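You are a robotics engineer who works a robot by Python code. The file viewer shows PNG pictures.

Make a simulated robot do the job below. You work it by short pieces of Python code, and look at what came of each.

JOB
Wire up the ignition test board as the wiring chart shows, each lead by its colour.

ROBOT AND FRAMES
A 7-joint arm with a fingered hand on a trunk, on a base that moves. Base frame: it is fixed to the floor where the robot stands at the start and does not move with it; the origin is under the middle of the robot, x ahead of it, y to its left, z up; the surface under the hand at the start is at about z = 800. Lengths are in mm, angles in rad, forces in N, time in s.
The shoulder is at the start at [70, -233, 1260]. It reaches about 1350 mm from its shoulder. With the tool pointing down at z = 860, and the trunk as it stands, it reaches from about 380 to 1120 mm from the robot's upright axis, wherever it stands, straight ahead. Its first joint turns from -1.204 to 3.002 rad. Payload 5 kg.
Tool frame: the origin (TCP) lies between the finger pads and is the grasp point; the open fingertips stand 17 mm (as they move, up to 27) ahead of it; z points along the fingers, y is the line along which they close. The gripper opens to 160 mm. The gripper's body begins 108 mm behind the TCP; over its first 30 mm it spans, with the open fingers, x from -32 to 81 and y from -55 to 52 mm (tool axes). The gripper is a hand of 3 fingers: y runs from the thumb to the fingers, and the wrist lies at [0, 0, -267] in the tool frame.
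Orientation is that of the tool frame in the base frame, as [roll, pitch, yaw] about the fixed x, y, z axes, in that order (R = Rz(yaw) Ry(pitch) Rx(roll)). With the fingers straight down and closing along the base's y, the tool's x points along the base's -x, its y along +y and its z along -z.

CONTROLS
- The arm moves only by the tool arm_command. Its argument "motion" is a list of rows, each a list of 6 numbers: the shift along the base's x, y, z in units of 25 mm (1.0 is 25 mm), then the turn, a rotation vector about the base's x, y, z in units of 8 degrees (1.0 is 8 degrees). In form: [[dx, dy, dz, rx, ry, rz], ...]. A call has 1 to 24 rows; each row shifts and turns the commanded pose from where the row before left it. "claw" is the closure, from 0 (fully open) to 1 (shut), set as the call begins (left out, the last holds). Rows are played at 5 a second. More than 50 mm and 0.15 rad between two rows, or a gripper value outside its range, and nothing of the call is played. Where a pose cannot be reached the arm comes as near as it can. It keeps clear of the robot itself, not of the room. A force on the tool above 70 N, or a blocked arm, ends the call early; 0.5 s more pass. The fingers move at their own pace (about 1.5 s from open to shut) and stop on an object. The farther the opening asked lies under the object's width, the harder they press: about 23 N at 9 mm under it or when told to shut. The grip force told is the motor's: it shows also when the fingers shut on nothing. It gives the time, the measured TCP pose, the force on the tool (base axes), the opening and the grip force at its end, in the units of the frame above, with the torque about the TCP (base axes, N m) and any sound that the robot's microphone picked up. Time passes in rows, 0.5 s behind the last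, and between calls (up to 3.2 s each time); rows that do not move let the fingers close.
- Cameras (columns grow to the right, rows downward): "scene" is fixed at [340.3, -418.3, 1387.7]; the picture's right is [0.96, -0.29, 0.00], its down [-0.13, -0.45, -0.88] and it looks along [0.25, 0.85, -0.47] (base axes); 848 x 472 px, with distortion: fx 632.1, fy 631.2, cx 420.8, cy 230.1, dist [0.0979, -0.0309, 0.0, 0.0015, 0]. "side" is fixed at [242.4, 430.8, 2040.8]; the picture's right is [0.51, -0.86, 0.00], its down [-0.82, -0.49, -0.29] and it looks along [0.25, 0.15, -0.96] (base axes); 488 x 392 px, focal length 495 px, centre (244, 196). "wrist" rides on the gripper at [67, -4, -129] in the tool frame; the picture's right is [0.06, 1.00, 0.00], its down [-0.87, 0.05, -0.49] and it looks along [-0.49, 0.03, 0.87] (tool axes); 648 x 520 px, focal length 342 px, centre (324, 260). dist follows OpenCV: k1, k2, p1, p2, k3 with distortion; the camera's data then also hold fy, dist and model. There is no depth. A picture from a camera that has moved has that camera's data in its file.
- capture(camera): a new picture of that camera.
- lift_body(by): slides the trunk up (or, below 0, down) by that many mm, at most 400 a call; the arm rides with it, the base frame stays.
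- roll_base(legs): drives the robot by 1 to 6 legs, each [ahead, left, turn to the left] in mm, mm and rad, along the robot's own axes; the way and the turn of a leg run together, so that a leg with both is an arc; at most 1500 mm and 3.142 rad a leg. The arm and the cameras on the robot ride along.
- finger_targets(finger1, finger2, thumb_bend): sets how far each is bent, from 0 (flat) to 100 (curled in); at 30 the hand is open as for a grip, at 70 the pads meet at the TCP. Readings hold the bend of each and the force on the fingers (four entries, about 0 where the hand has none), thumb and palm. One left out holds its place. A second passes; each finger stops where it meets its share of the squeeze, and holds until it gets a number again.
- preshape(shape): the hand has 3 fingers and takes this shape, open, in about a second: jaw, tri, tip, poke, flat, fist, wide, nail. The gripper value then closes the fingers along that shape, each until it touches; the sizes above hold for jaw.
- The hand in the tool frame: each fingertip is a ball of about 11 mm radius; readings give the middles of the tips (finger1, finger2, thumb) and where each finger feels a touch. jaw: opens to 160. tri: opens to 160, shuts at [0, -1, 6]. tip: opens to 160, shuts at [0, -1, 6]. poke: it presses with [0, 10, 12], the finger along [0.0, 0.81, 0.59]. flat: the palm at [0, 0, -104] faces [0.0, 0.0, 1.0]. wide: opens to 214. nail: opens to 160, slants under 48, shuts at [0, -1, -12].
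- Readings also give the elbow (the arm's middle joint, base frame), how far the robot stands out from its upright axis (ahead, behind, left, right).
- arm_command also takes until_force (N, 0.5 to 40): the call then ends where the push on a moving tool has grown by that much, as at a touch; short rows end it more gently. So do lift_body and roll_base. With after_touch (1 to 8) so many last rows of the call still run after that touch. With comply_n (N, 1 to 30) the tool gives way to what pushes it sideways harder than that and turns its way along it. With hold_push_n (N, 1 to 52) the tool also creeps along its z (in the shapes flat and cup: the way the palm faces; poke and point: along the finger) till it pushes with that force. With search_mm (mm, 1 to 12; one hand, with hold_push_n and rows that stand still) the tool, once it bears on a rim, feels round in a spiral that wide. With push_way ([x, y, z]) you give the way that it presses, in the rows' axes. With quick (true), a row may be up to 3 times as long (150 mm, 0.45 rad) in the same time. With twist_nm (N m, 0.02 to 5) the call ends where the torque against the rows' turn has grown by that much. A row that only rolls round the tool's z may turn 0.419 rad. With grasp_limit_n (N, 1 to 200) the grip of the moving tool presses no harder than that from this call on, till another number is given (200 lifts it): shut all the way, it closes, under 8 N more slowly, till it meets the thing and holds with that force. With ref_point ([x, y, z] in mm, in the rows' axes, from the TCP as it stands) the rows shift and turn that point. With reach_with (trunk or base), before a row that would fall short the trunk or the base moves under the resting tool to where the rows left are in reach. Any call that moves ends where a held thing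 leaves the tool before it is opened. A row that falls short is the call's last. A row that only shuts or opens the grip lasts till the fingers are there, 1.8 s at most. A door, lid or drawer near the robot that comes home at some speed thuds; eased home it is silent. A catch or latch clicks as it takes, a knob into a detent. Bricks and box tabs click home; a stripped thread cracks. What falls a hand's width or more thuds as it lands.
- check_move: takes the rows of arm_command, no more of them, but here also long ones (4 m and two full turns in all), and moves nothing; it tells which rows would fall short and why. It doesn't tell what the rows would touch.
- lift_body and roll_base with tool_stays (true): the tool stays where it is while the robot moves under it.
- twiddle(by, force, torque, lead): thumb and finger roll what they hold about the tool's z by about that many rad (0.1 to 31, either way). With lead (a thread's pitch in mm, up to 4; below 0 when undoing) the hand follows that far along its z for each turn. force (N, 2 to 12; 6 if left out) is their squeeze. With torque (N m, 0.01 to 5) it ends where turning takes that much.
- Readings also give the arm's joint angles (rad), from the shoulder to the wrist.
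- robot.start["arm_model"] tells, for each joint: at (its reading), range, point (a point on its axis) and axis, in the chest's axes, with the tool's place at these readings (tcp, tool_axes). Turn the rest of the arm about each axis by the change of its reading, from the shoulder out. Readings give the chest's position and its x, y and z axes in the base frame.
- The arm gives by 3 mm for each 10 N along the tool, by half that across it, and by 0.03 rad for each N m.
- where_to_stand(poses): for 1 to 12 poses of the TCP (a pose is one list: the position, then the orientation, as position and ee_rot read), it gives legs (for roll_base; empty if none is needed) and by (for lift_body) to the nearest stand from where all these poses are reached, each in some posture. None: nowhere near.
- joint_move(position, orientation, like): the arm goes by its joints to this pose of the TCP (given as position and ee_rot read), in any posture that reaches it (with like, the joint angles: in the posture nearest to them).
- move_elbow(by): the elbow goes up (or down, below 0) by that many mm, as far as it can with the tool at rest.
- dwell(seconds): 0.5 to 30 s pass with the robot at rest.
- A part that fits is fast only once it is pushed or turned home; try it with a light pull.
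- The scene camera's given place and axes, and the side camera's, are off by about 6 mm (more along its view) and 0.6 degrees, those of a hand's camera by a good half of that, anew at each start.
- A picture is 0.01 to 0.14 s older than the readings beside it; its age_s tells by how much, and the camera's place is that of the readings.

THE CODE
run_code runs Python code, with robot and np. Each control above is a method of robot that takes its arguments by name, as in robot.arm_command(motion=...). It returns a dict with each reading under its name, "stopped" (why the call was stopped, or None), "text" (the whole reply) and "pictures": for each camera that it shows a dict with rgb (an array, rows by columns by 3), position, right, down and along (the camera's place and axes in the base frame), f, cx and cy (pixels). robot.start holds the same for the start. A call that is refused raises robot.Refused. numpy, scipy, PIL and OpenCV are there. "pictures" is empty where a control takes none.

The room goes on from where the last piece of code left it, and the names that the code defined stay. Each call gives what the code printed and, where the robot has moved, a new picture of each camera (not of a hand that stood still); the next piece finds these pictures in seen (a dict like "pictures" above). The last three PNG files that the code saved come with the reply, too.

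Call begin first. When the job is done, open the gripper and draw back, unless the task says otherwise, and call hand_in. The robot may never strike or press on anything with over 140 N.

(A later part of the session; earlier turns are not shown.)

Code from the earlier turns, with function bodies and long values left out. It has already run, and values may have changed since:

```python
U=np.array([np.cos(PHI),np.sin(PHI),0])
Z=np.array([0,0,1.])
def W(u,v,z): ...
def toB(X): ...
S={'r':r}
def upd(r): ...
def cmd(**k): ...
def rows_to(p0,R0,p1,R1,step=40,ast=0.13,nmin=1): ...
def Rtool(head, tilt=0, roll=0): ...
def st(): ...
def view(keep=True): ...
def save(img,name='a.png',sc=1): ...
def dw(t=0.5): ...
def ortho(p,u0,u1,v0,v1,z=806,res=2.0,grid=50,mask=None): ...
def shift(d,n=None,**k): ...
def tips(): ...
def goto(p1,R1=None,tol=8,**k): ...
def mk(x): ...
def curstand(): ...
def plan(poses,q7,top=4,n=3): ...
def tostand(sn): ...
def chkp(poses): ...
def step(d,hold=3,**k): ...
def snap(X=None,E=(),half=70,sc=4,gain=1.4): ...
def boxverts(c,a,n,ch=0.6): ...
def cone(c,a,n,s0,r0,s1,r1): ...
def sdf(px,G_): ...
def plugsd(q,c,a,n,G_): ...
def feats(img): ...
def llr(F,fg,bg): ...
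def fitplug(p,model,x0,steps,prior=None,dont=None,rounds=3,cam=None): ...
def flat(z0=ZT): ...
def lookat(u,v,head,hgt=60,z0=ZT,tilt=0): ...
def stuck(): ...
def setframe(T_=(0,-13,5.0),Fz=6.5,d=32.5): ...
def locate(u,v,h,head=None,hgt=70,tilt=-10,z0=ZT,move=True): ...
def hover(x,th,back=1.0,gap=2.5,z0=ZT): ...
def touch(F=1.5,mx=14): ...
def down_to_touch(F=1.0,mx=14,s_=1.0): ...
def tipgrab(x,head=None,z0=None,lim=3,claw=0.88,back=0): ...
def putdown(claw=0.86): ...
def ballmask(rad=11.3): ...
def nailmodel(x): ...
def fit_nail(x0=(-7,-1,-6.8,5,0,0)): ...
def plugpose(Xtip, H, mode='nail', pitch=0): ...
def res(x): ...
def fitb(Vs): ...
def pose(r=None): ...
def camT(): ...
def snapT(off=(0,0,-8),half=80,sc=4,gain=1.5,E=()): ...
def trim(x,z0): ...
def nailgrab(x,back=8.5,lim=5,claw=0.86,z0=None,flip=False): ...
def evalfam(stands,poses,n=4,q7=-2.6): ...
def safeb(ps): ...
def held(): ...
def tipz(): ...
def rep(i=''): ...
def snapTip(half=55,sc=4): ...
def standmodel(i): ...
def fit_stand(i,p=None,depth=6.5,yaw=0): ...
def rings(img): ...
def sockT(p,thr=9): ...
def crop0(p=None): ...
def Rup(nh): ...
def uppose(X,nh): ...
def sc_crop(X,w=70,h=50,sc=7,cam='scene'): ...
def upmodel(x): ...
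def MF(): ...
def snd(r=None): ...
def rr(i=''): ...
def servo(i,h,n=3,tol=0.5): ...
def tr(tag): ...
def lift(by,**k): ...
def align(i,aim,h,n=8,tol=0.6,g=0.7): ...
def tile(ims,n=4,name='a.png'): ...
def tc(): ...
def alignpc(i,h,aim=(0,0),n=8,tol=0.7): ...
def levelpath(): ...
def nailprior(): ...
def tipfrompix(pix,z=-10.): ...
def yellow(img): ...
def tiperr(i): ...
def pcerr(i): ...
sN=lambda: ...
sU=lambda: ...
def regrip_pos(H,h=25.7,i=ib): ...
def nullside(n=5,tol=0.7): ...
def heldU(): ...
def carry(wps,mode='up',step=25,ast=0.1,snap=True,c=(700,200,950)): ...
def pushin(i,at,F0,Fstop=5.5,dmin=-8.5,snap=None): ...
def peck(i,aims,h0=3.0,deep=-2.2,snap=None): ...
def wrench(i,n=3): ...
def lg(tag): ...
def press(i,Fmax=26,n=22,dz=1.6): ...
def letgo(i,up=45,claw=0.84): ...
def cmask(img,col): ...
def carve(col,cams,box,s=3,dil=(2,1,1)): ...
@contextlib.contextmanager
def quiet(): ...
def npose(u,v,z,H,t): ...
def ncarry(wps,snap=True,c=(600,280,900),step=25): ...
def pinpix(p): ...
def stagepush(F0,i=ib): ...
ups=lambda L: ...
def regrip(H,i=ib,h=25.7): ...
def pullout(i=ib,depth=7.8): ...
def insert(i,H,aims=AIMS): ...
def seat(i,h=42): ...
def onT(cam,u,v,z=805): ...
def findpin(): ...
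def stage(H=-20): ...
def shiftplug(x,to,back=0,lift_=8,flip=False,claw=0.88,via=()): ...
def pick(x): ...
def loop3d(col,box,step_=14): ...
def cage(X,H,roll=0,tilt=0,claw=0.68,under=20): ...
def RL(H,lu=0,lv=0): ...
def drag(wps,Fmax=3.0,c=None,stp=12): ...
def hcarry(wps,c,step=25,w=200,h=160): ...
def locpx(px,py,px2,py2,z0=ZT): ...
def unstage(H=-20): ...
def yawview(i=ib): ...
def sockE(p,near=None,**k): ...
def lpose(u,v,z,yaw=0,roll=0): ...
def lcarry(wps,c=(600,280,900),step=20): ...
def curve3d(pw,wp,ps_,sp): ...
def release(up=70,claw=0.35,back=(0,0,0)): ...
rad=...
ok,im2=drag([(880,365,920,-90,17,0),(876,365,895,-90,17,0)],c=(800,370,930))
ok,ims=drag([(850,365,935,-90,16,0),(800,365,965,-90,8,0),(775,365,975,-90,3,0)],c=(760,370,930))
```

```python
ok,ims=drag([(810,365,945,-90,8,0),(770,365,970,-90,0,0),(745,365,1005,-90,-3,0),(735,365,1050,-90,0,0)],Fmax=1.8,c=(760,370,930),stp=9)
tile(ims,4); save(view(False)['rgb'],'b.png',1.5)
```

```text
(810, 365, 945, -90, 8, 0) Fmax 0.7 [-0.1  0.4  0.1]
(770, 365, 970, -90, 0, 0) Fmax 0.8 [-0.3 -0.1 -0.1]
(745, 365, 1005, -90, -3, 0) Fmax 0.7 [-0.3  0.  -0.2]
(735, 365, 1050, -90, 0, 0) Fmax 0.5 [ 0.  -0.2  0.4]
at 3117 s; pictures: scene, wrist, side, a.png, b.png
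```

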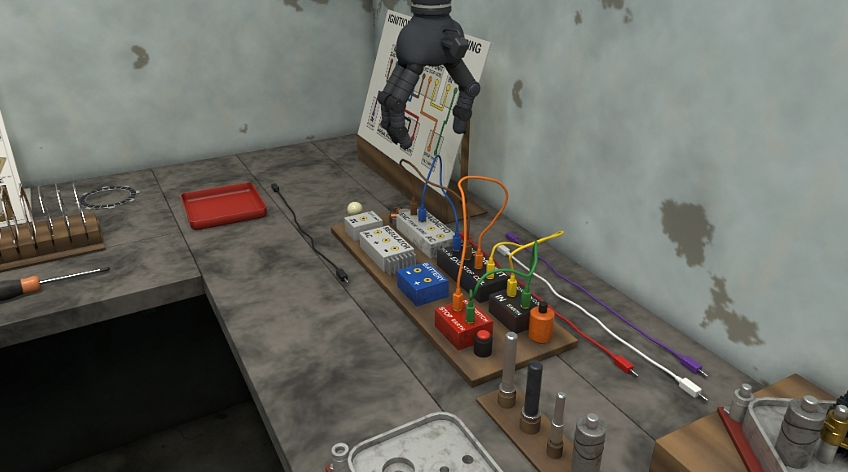

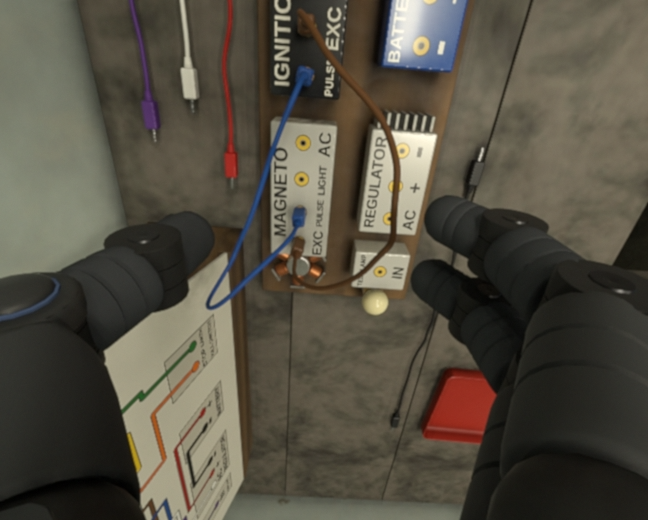

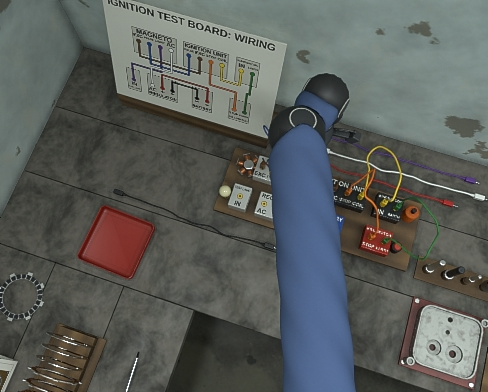

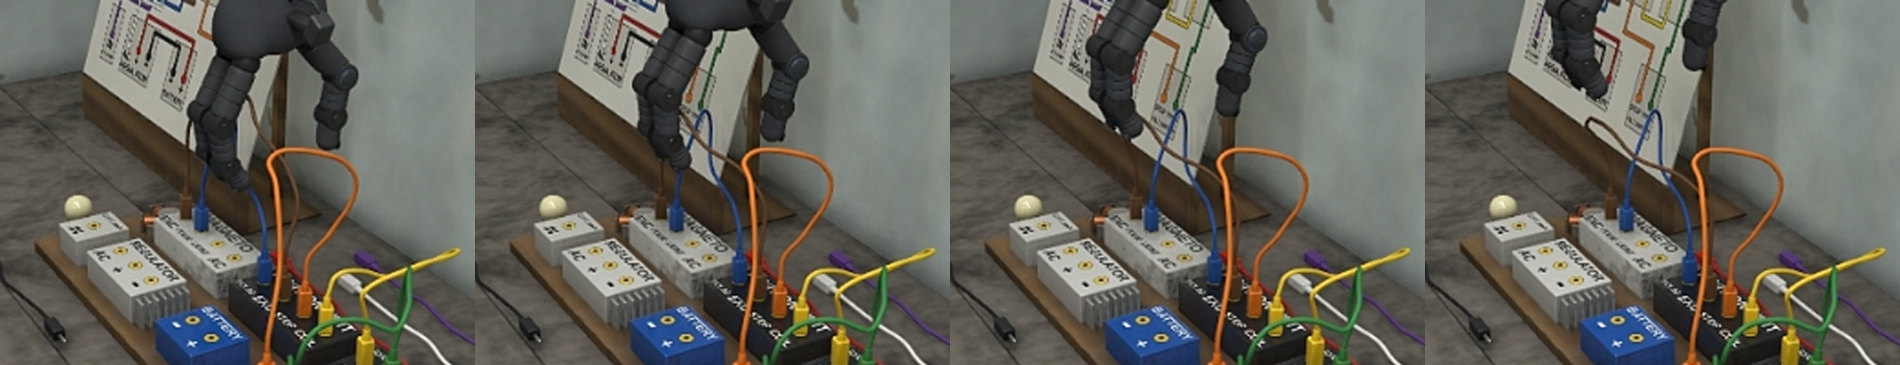

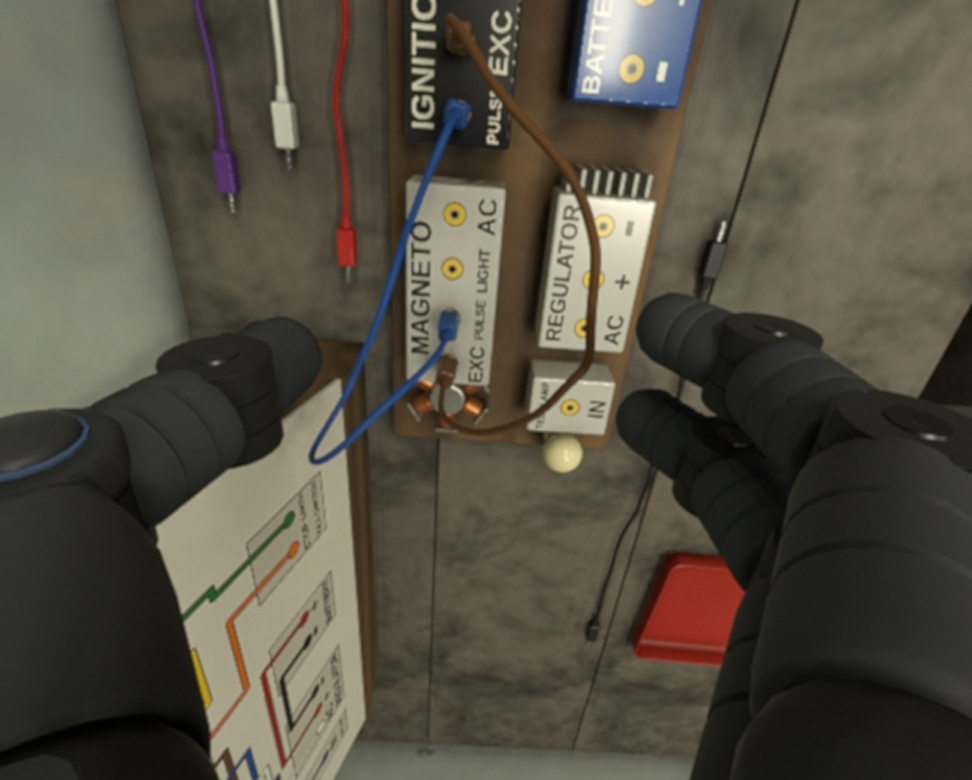

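```python
print(np.round(curstand()))
P1=[(W(822,-25,900),Rtool(-90,0)),(W(822,-25,818),Rtool(-90,0)),(W(864,-100,818),Rtool(-90,0)),(W(800,-95,818),Rtool(-110,0))]
print(chkp([(W(740,100,1100),Rtool(-90,0))]+P1))
plan(P1,-0.5,top=6)
P2=[(W(860,-60,900),Rtool(80,0)),(W(860,-60,805),Rtool(80,0))]
plan(P2,-2.6,top=6)
P3=[(W(860,-60,900),Rtool(-270,0)),(W(860,-60,805),Rtool(-270,0))]
plan(P3,2.6,top=6)
goto(W(740,150,1120),Rtool(-90,0)); goto(W(790,30,1060),RL(-90,18,0)); p=view(False); save(p['rgb'],'a.png',2)
save(ortho(p,680,980,-260,120,z=802,res=3.5),'b.png')
```

```text
[-472.   56.   86. 1098.]
5 would fall short: row 4, 5 (row 4: joint 3 at its end (1 is at the shoulder); short by 54.0 mm and 0.0 rad; another posture of the arm reaches the last pose; with reach_with the robot looks for a place from which the rows are in reach)
fingertips at the last pose, as now bent (base frame): [[749.0, 72.0, 811.0], [753.0, 101.0, 810.0], [861.0, 71.0, 812.0]]
False
now -1.00; [([-340, 70, 70, 1180], 0.48), ([-340, -30, 80, 1180], 0.47), ([-340, -130, 80, 1180], 0.48), ([-340, -230, 90, 1180], 0.49), ([-340, 70, 80, 1180], 0.45), ([-240, -130, 80, 1280], 0.51)]
now -1.00; [([-340, -130, 90, 1180], 0.51), ([-340, -30, 90, 1080], 0.48), ([-340, 70, 80, 1080], 0.47), ([-340, 70, 80, 1180], 0.47), ([-340, -230, 90, 1180], 0.5), ([-340, 170, 80, 1080], 0.46)]
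now -1.00; [([-340, -30, 90, 1180], 0.53), ([-340, 70, 90, 1180], 0.5), ([-340, 170, 80, 1080], 0.49), ([-340, 70, 80, 1080], 0.48), ([-340, -30, 80, 1080], 0.48), ([-340, 170, 70, 1080], 0.5)]
pose error (np.float64(5.968329951699367), np.float64(0.2404385854805207))
at 3121 s; pictures: scene, wrist, side, a.png, b.png
```

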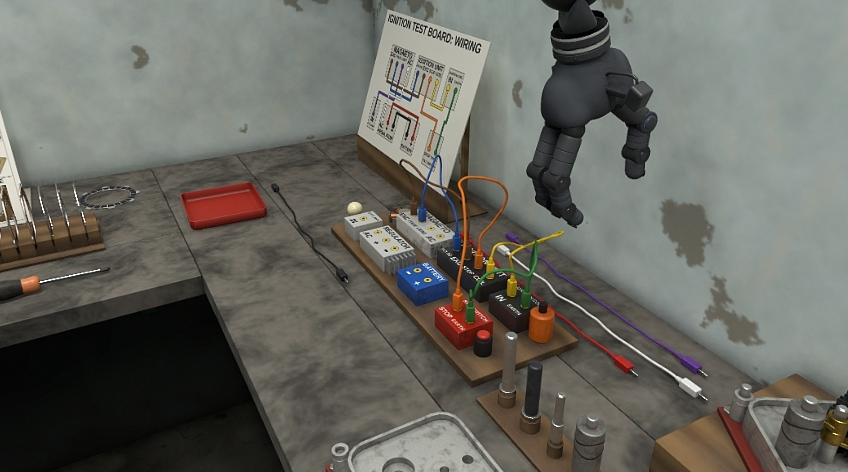

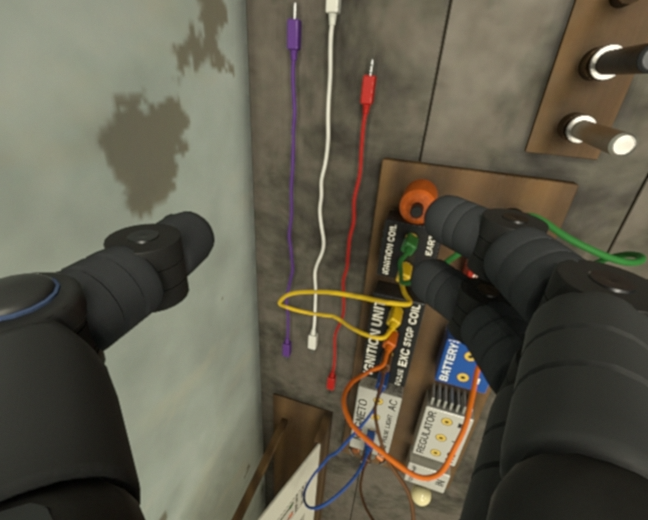

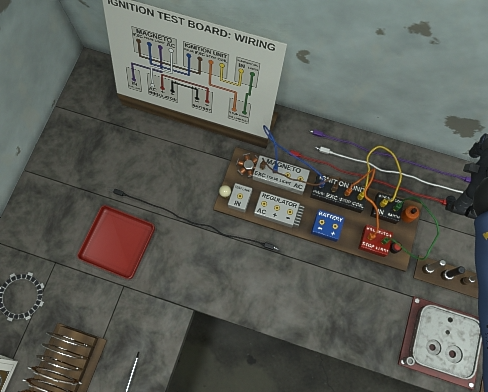

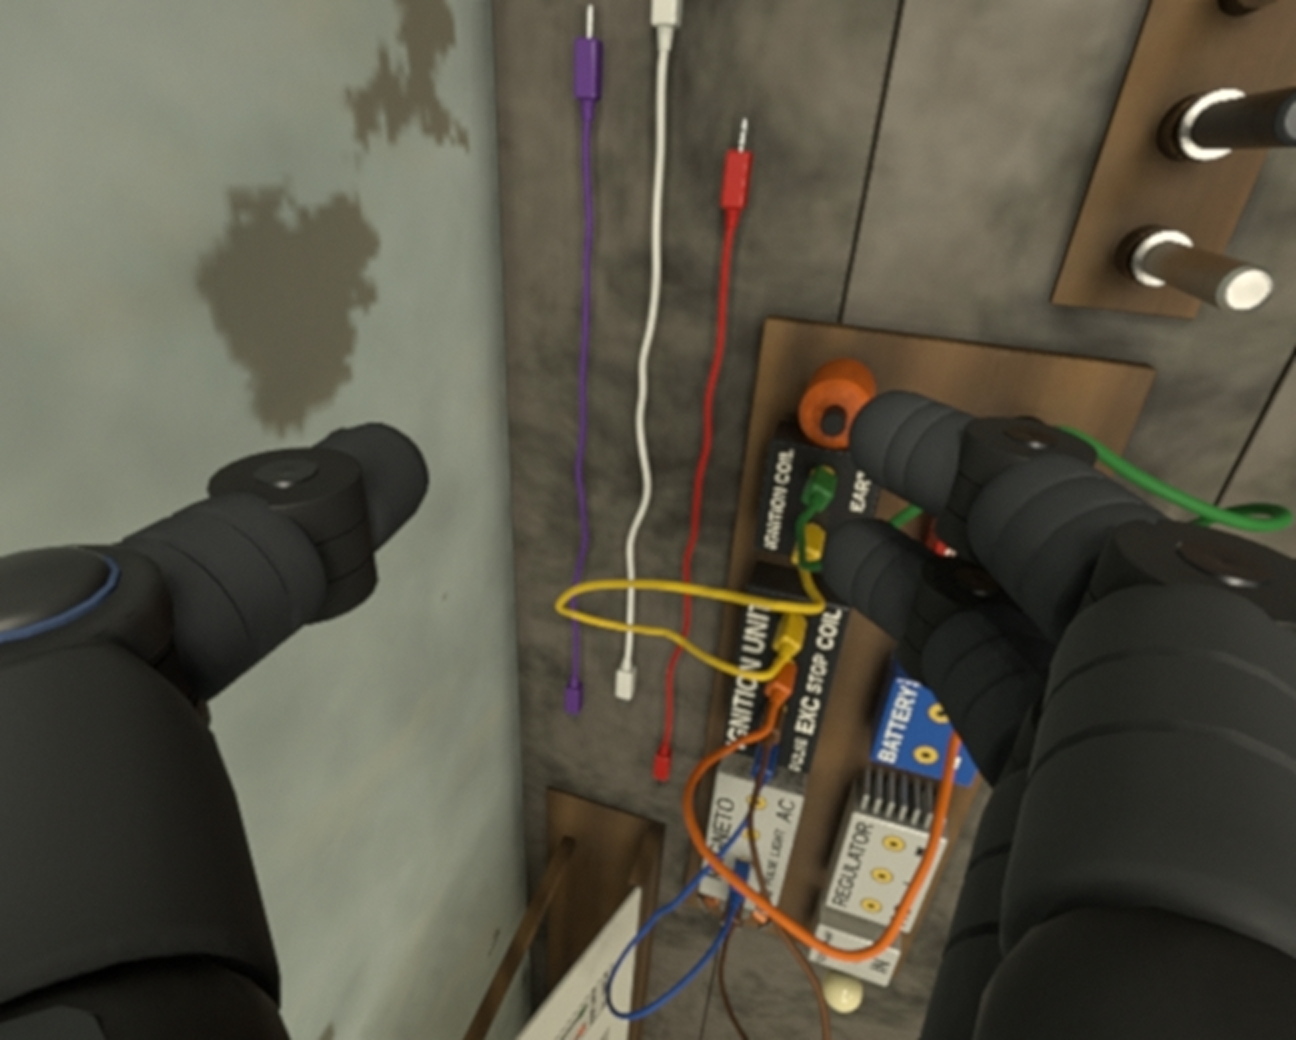

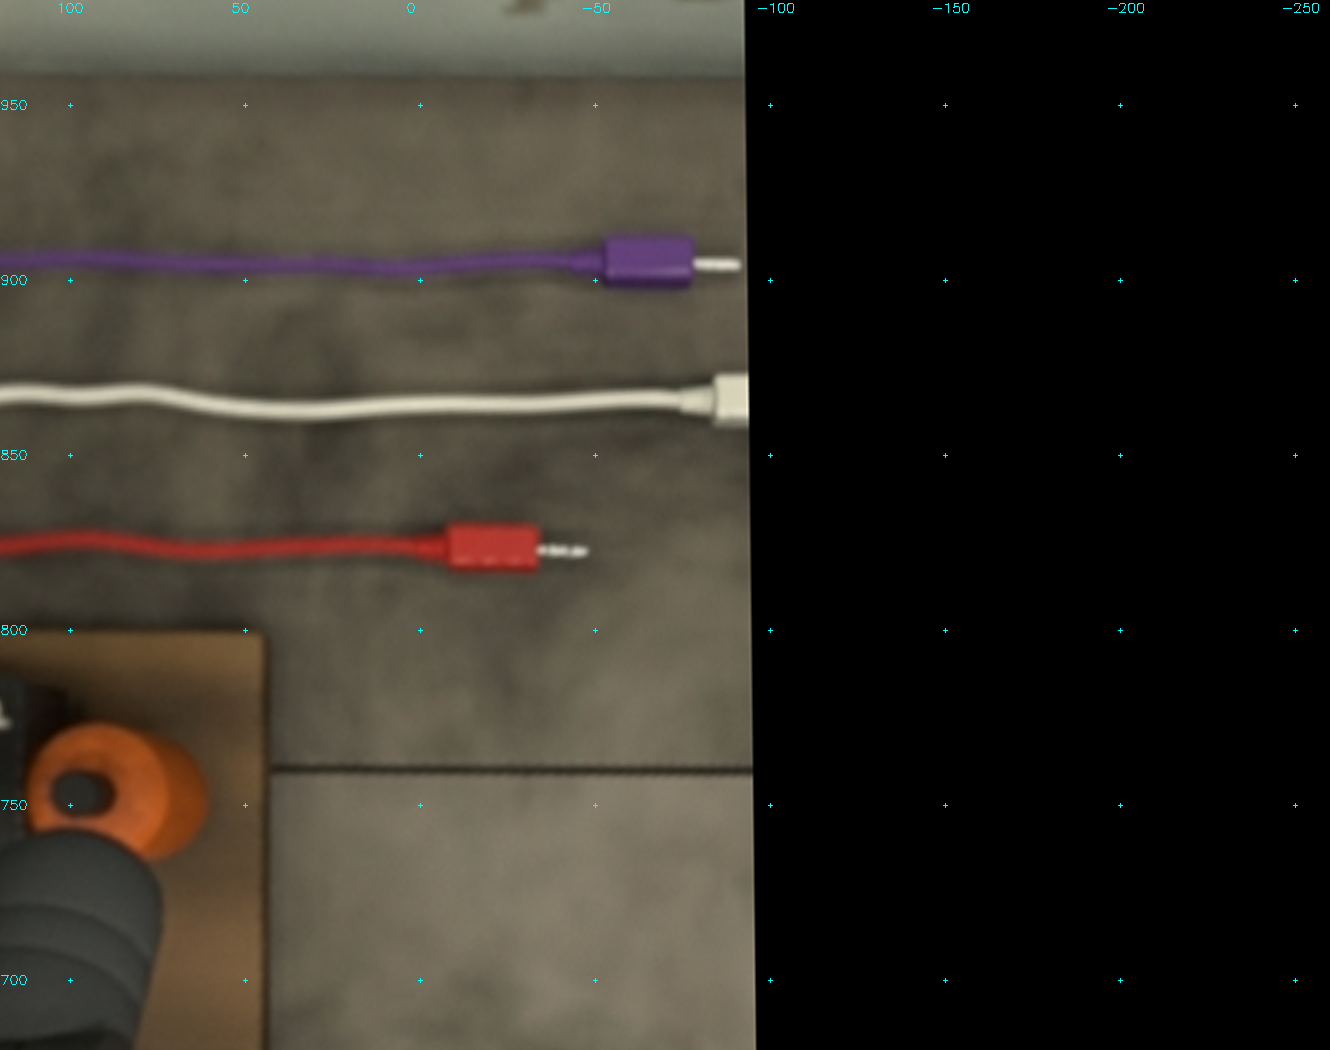

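```python
STB=(-340,-30,86,1098)
goto(W(760,0,1100),RL(-90,10,0))
tostand(STB)
goto(W(790,-60,1020),RL(-90,5,0)); p=view(False)
save(ortho(p,640,980,-260,120,z=802,res=3.2),'b.png'); st()
```

```text
stand [-336.  -31.   87. 1098.] drift [3.4 0.1] [0.26, 2.536, -1.267, 1.433, -0.73, 0.855, -0.469]
tcpB [ 791.75  -59.92 1018.7 ] zB [0.09, 0.01, -1.0] xB [0.0, -1.0, -0.01] F [0.0, -0.2, 0.5] w 88.2 g 0.2 q [0.295, 2.414, -1.403, 1.328, -0.693, 0.906, -0.55] elb [ 296.04 -107.74 1474.7 ] None
at 3127 s; pictures: scene, wrist, side, b.png
```

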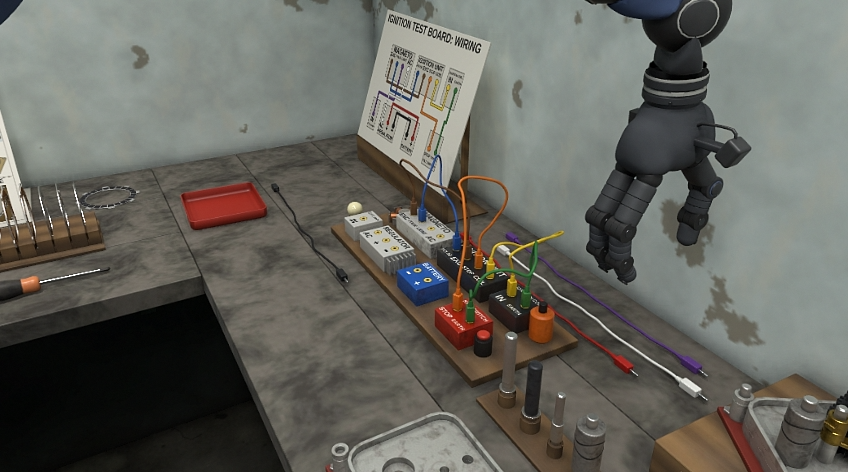

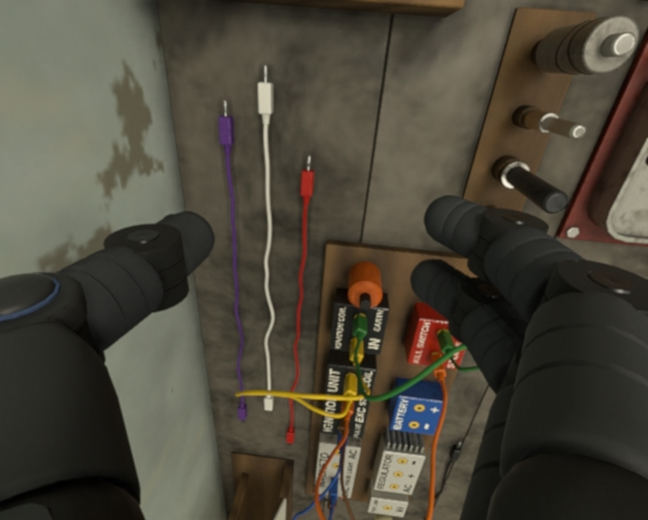

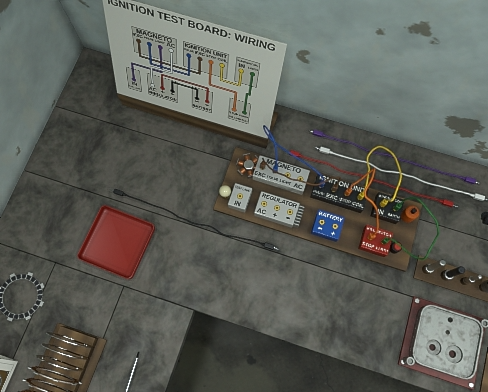

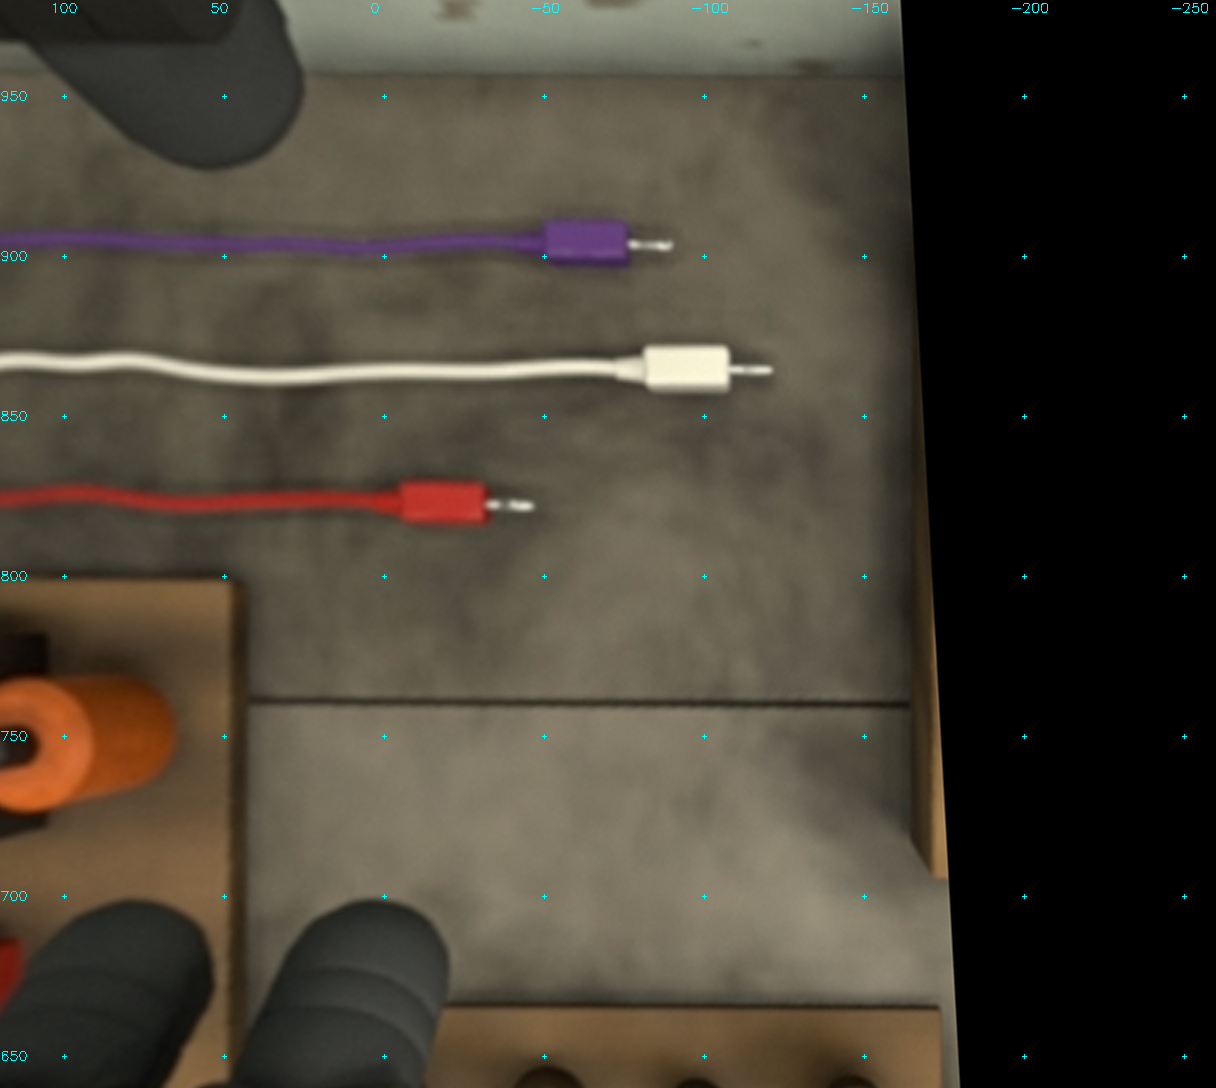

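```python
def tpose(u,v,z,R):
    return W(u,v,z)-R@np.array(S['r']['fingertips'][2]),R
cmd(motion=[[0]*6]*4,claw=0.75)
R=RL(-180,15,7); ft_=np.array(S['r']['fingertips']); print(np.round(toB((ft_-ft_[2])@R.T),1))
assert chkp([(W(800,-60,980),RL(-140,8,3)),tpose(884,-98,900,R),tpose(884,-98,815,R),tpose(923,-63,815,R)])
goto(W(800,-60,980),RL(-140,8,3)); goto(*tpose(870,-98,900,R)); 
x,im=locate(865,-94,270,move=False); xw=x; x,im2=locate(904,-63,270,move=False); xp=x
goto(*tpose(xw[0]+19.5,xw[1],840,R),step=15); tile([im,im2,view(False)['rgb'],sc_crop(W(880,-80,850),90,90,3)],4)
```

```text
[[-13.9  63.9   1.7]
 [ 14.2  64.    9.8]
 [  0.    0.    0. ]]
plug [864.72 -98.13 270.27] 1.0 0.03
plug [903.14 -67.06 269.05] 1.0 0.0
at 3135 s; pictures: scene, wrist, side, a.png
```

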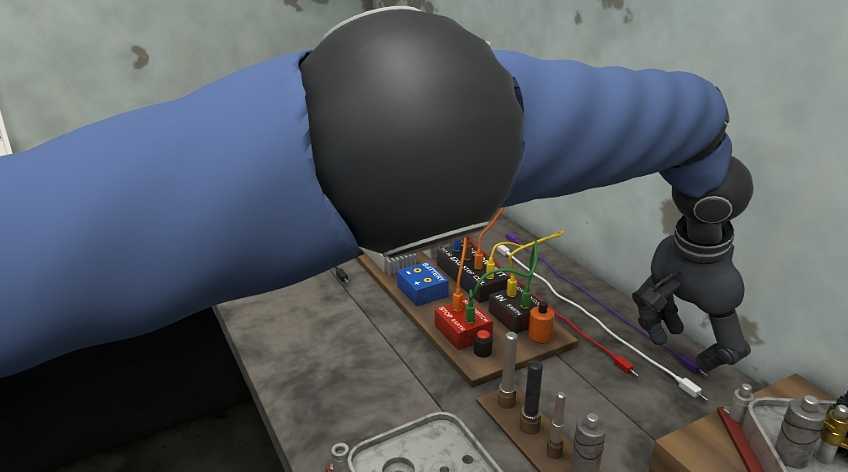

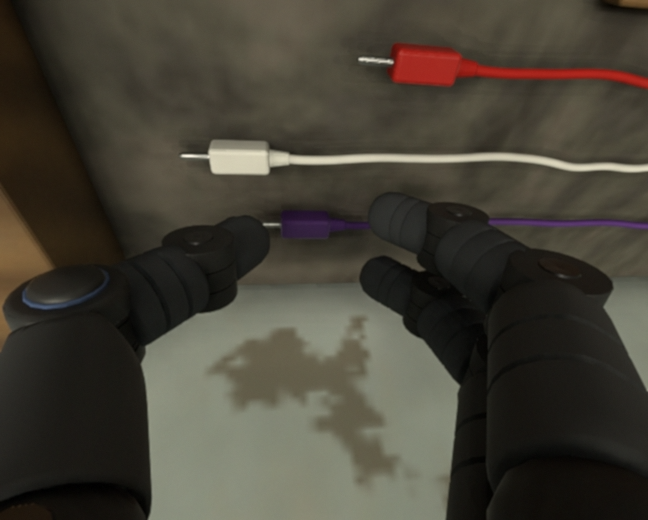

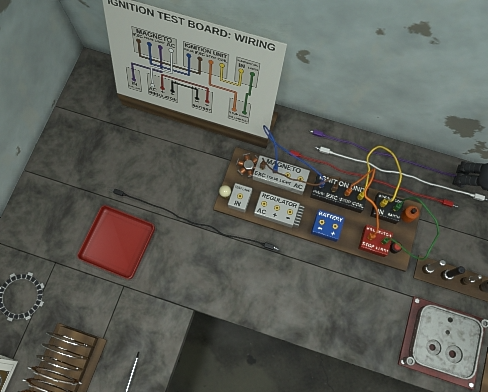

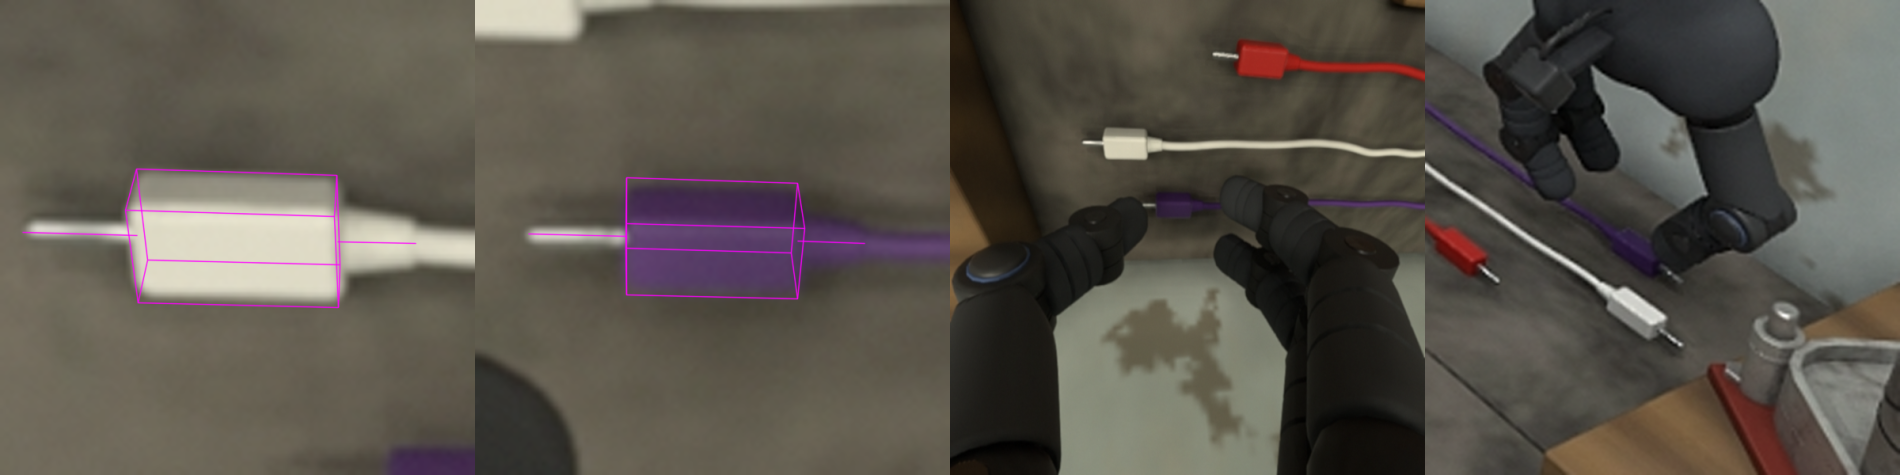

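```python
def sweep(u,v,du,z=815.5,R=R):
    goto(*tpose(u,v,838,R),step=15); goto(*tpose(u,v,z,R),step=6,fix=1,until_force=4); dw(0.5); print('down',tips()[2].round(1),MF().round(1)); im=view(False)['rgb']
    assert np.linalg.norm(MF())<3
    n=int(abs(du)/7)+1
    for k in range(n):
        step(U*du/n,2)
        assert np.linalg.norm(MF())<4,MF()
    print('end',tips()[2].round(1),MF().round(1)); im2=view(False)['rgb']; step(-U*np.sign(du)*4+Z*4,0); shift([0,0,25],n=2); return [im,im2]
ims=sweep(xw[0]+19.5,xw[1]+2,-24)
ims+=sweep(xp[0]+19.5,xp[1]+2,-27)
goto(W(850,-70,900),RL(-180,10,0)); ims.append(view(False)['rgb']); tile(ims,3)
save(ortho(view(False),740,960,-180,120,z=804,res=4),'b.png')
```

```text
STOP stopped in row 4: the force on the tool changed by as much as was asked; the commanded pose now lies on the row's line, as far along as the tool got
tcpB [883.52 -61.51 824.  ] zB [0.26, 0.12, -0.96] xB [-0.96, 0.01, -0.26] F [0.2, 0.3, 0.5] w 40.3 g 0.1 q [0.913, 2.169, -1.511, 1.194, -0.902, 0.417, 0.78] elb [ 374.71 -227.14 1274.7 ] stopped in row 4: the force on the tool changed by as much as was asked; the commanded pose now lies on the row's line, as far along as the tool got
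Traceback (most recent call last):
  File "code232", line 9, in <module>
    ims=sweep(xw[0]+19.5,xw[1]+2,-24)
  File "code232", line 2, in sweep
    goto(*tpose(u,v,838,R),step=15); goto(*tpose(u,v,z,R),step=6,fix=1,until_force=4); dw(0.5); print('down',tips()[2].round(1),MF().round(1)); im=view(False)['rgb']
                                     ~~~~^^^^^^^^^^^^^^^^^^^^^^^^^^^^^^^^^^^^^^^^^^^^
  File "code23", line 7, in goto
    if r['stopped'] or e[0]>tol or e[1]>4: st(); raise Short(str((r['stopped'],e)))
                                                 ^^^^^^^^^^^^^^^^^^^^^^^^^^^^^^^^^^
Short: ("stopped in row 4: the force on the tool changed by as much as was asked; the commanded pose now lies on the row's line, as far along as the tool got", (np.float64(2.2340102503770094), np.float64(0.4806975689169367)))
at 3138 s; pictures: scene, wrist, side
```

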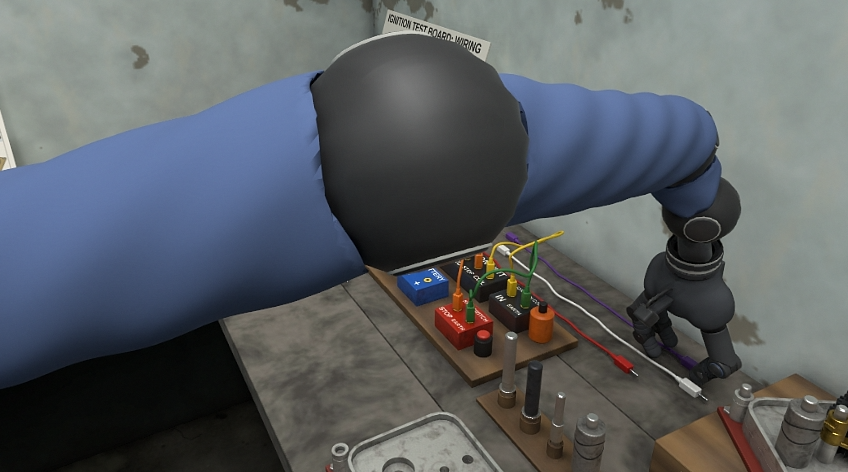

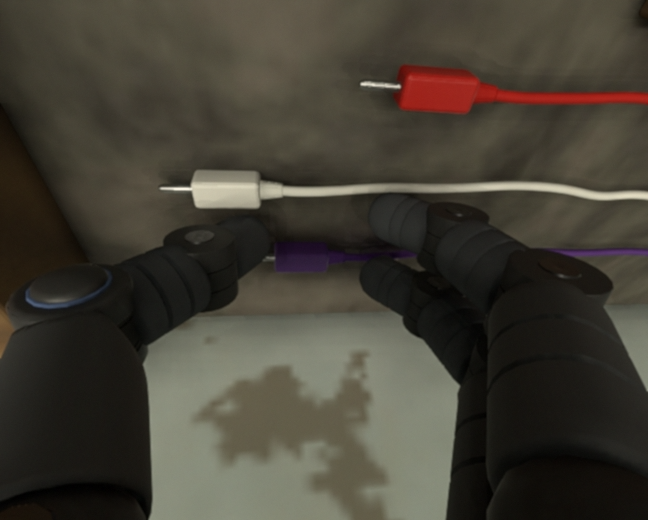

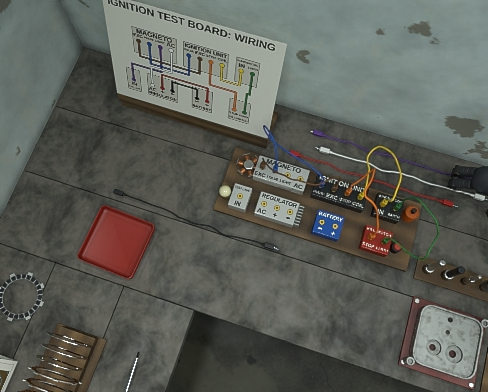

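```python
print(tips().round(1),S['r']['finger forces']); zt=tips()[2][2]+0.7
def push(du):
    n=int(abs(du)/7)+1
    for k in range(n):
        step(U*du/n+Z*(zt-tips()[2][2])*0.7,2)
        assert np.linalg.norm(MF())<5,MF()
    print('end',tips()[2].round(1),MF().round(1)); im2=view(False)['rgb']; step(-U*np.sign(du)*4+Z*4,0); shift([0,0,25],n=2); return [im2]
ims=push(-24)
goto(*tpose(xp[0]+19.5,xp[1]+2,840,R),step=15); ims.append(view(False)['rgb']); print(MF())
goto(*tpose(xp[0]+19.5,xp[1]+2,zt+4,R),step=6); step([0,0,zt-tips()[2][2]],3); print(tips()[2].round(1),MF())
ims+=push(-27)
goto(W(850,-70,900),RL(-180,10,0)); ims.append(view(False)['rgb']); tile(ims,2)
save(ortho(view(False),740,960,-180,120,z=804,res=4),'b.png')
```

```text
[[870.5 -30.1 817.5]
 [898.5 -29.9 825.8]
 [884.8 -92.3 816. ]] [0.1, 0.1, 0.1, 0.0, 0.9, 0.0]
end [861.6 -92.4 817.8] [ 0.1  0.2 -0. ]
[-0.43 -0.11  0.7 ]
[921.6 -68.  817. ] [ 0.16  0.24 -0.26]
end [894.6 -68.5 816.1] [0.  0.1 0.2]
at 3153 s; pictures: scene, wrist, side, a.png, b.png
```

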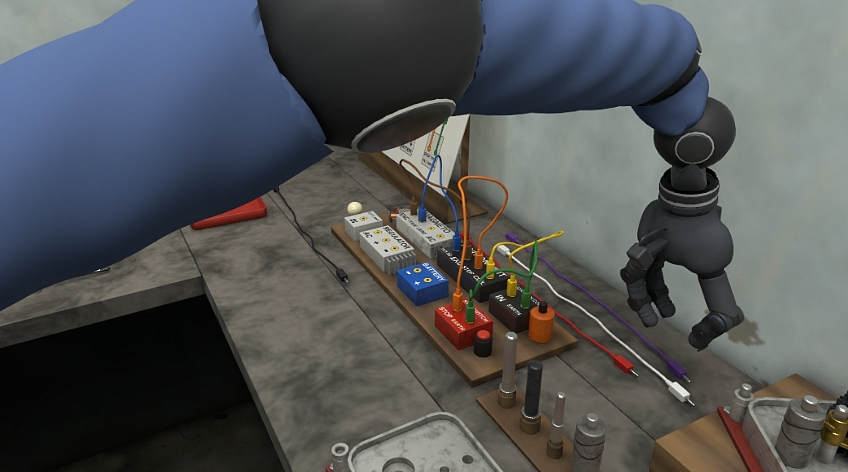

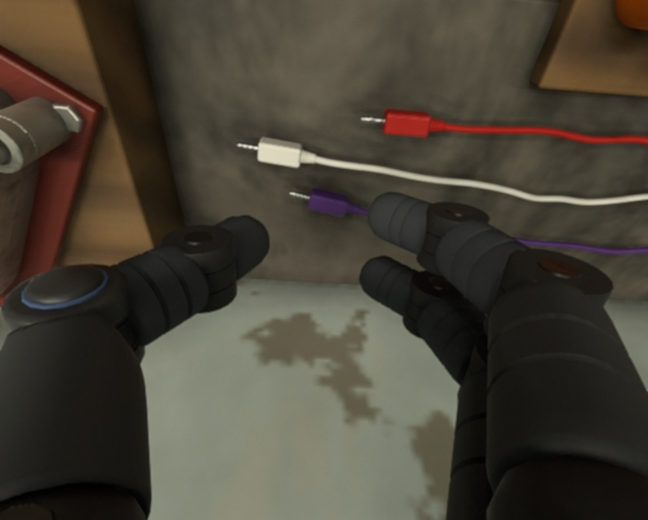

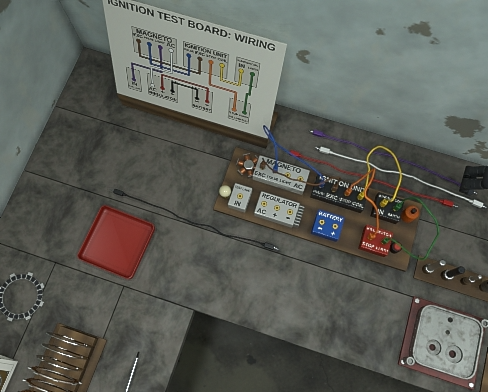

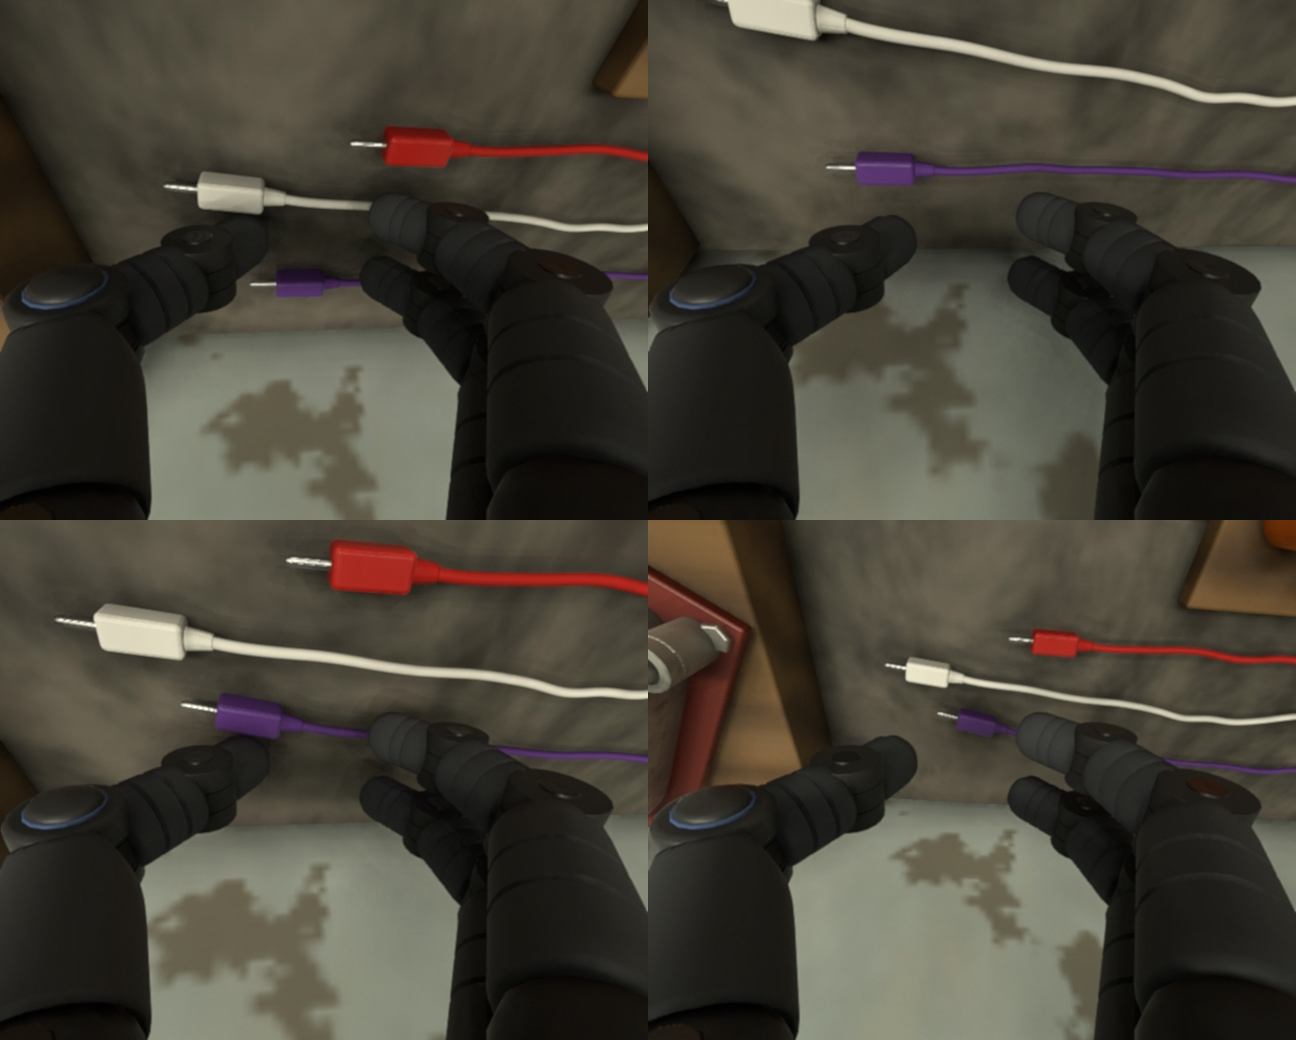

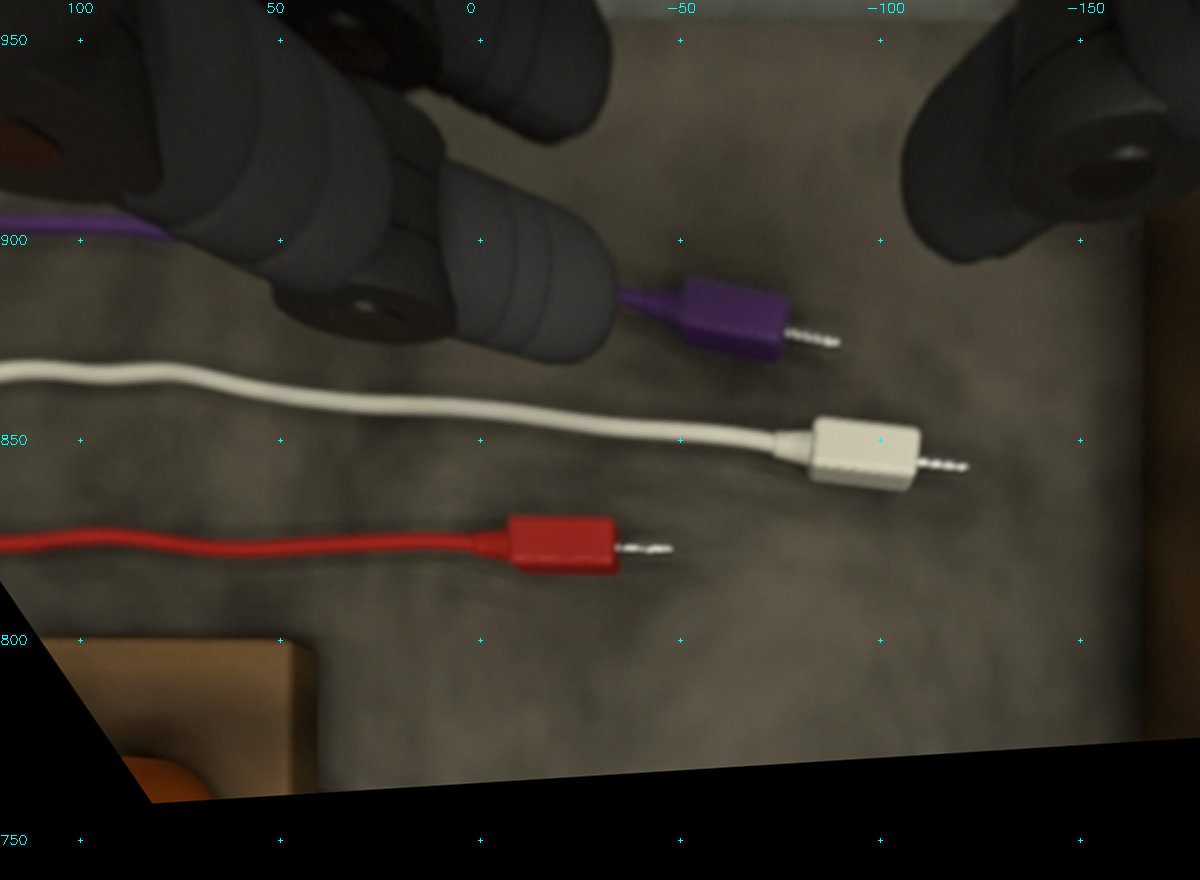

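```python
x,im=locate(880,-63,260,move=False)
H=x[2]+180-720; print(H)
P=[(W(790,-60,980),Rtool(-200,0)),(W(790,-60,980),Rtool(H,0)),(W(x[0],x[1]+8,880),Rtool(H,0)),(W(x[0],x[1]+8,803),Rtool(H,0))]
assert chkp(P)
goto(*P[0]); goto(*P[1]); upd(robot.preshape(shape='nail')); cmd(motion=[[0]*6]*8,claw=0.86); st()
goto(W(x[0]-15,x[1]+8,900),Rtool(H,0),step=20); st()
tile([im,view(False)['rgb'],sc_crop(W(880,-60,900),120,120,2)],3)
```

```text
plug [877.81 -63.56 258.49] 1.0 0.0
-281.50802778072904
tcpB [792.43 -59.15 980.4 ] zB [0.0, -0.0, -1.0] xB [0.2, 0.98, 0.0] F [0.4, -0.1, -0.3] w 23.0 g 0.0 q [0.504, 2.26, -1.262, 1.161, -1.227, 0.782, 2.435] elb [ 348.85 -151.9  1393.4 ] None
tcpB [861.51 -55.89 900.1 ] zB [0.0, -0.0, -1.0] xB [0.2, 0.98, 0.0] F [0.1, 0.3, 1.0] w 23.0 g 0.1 q [0.442, 2.066, -1.307, 0.902, -1.178, 0.834, 2.368] elb [ 405.41  -94.33 1320.1 ] None
at 3165 s; pictures: scene, wrist, side, a.png
```

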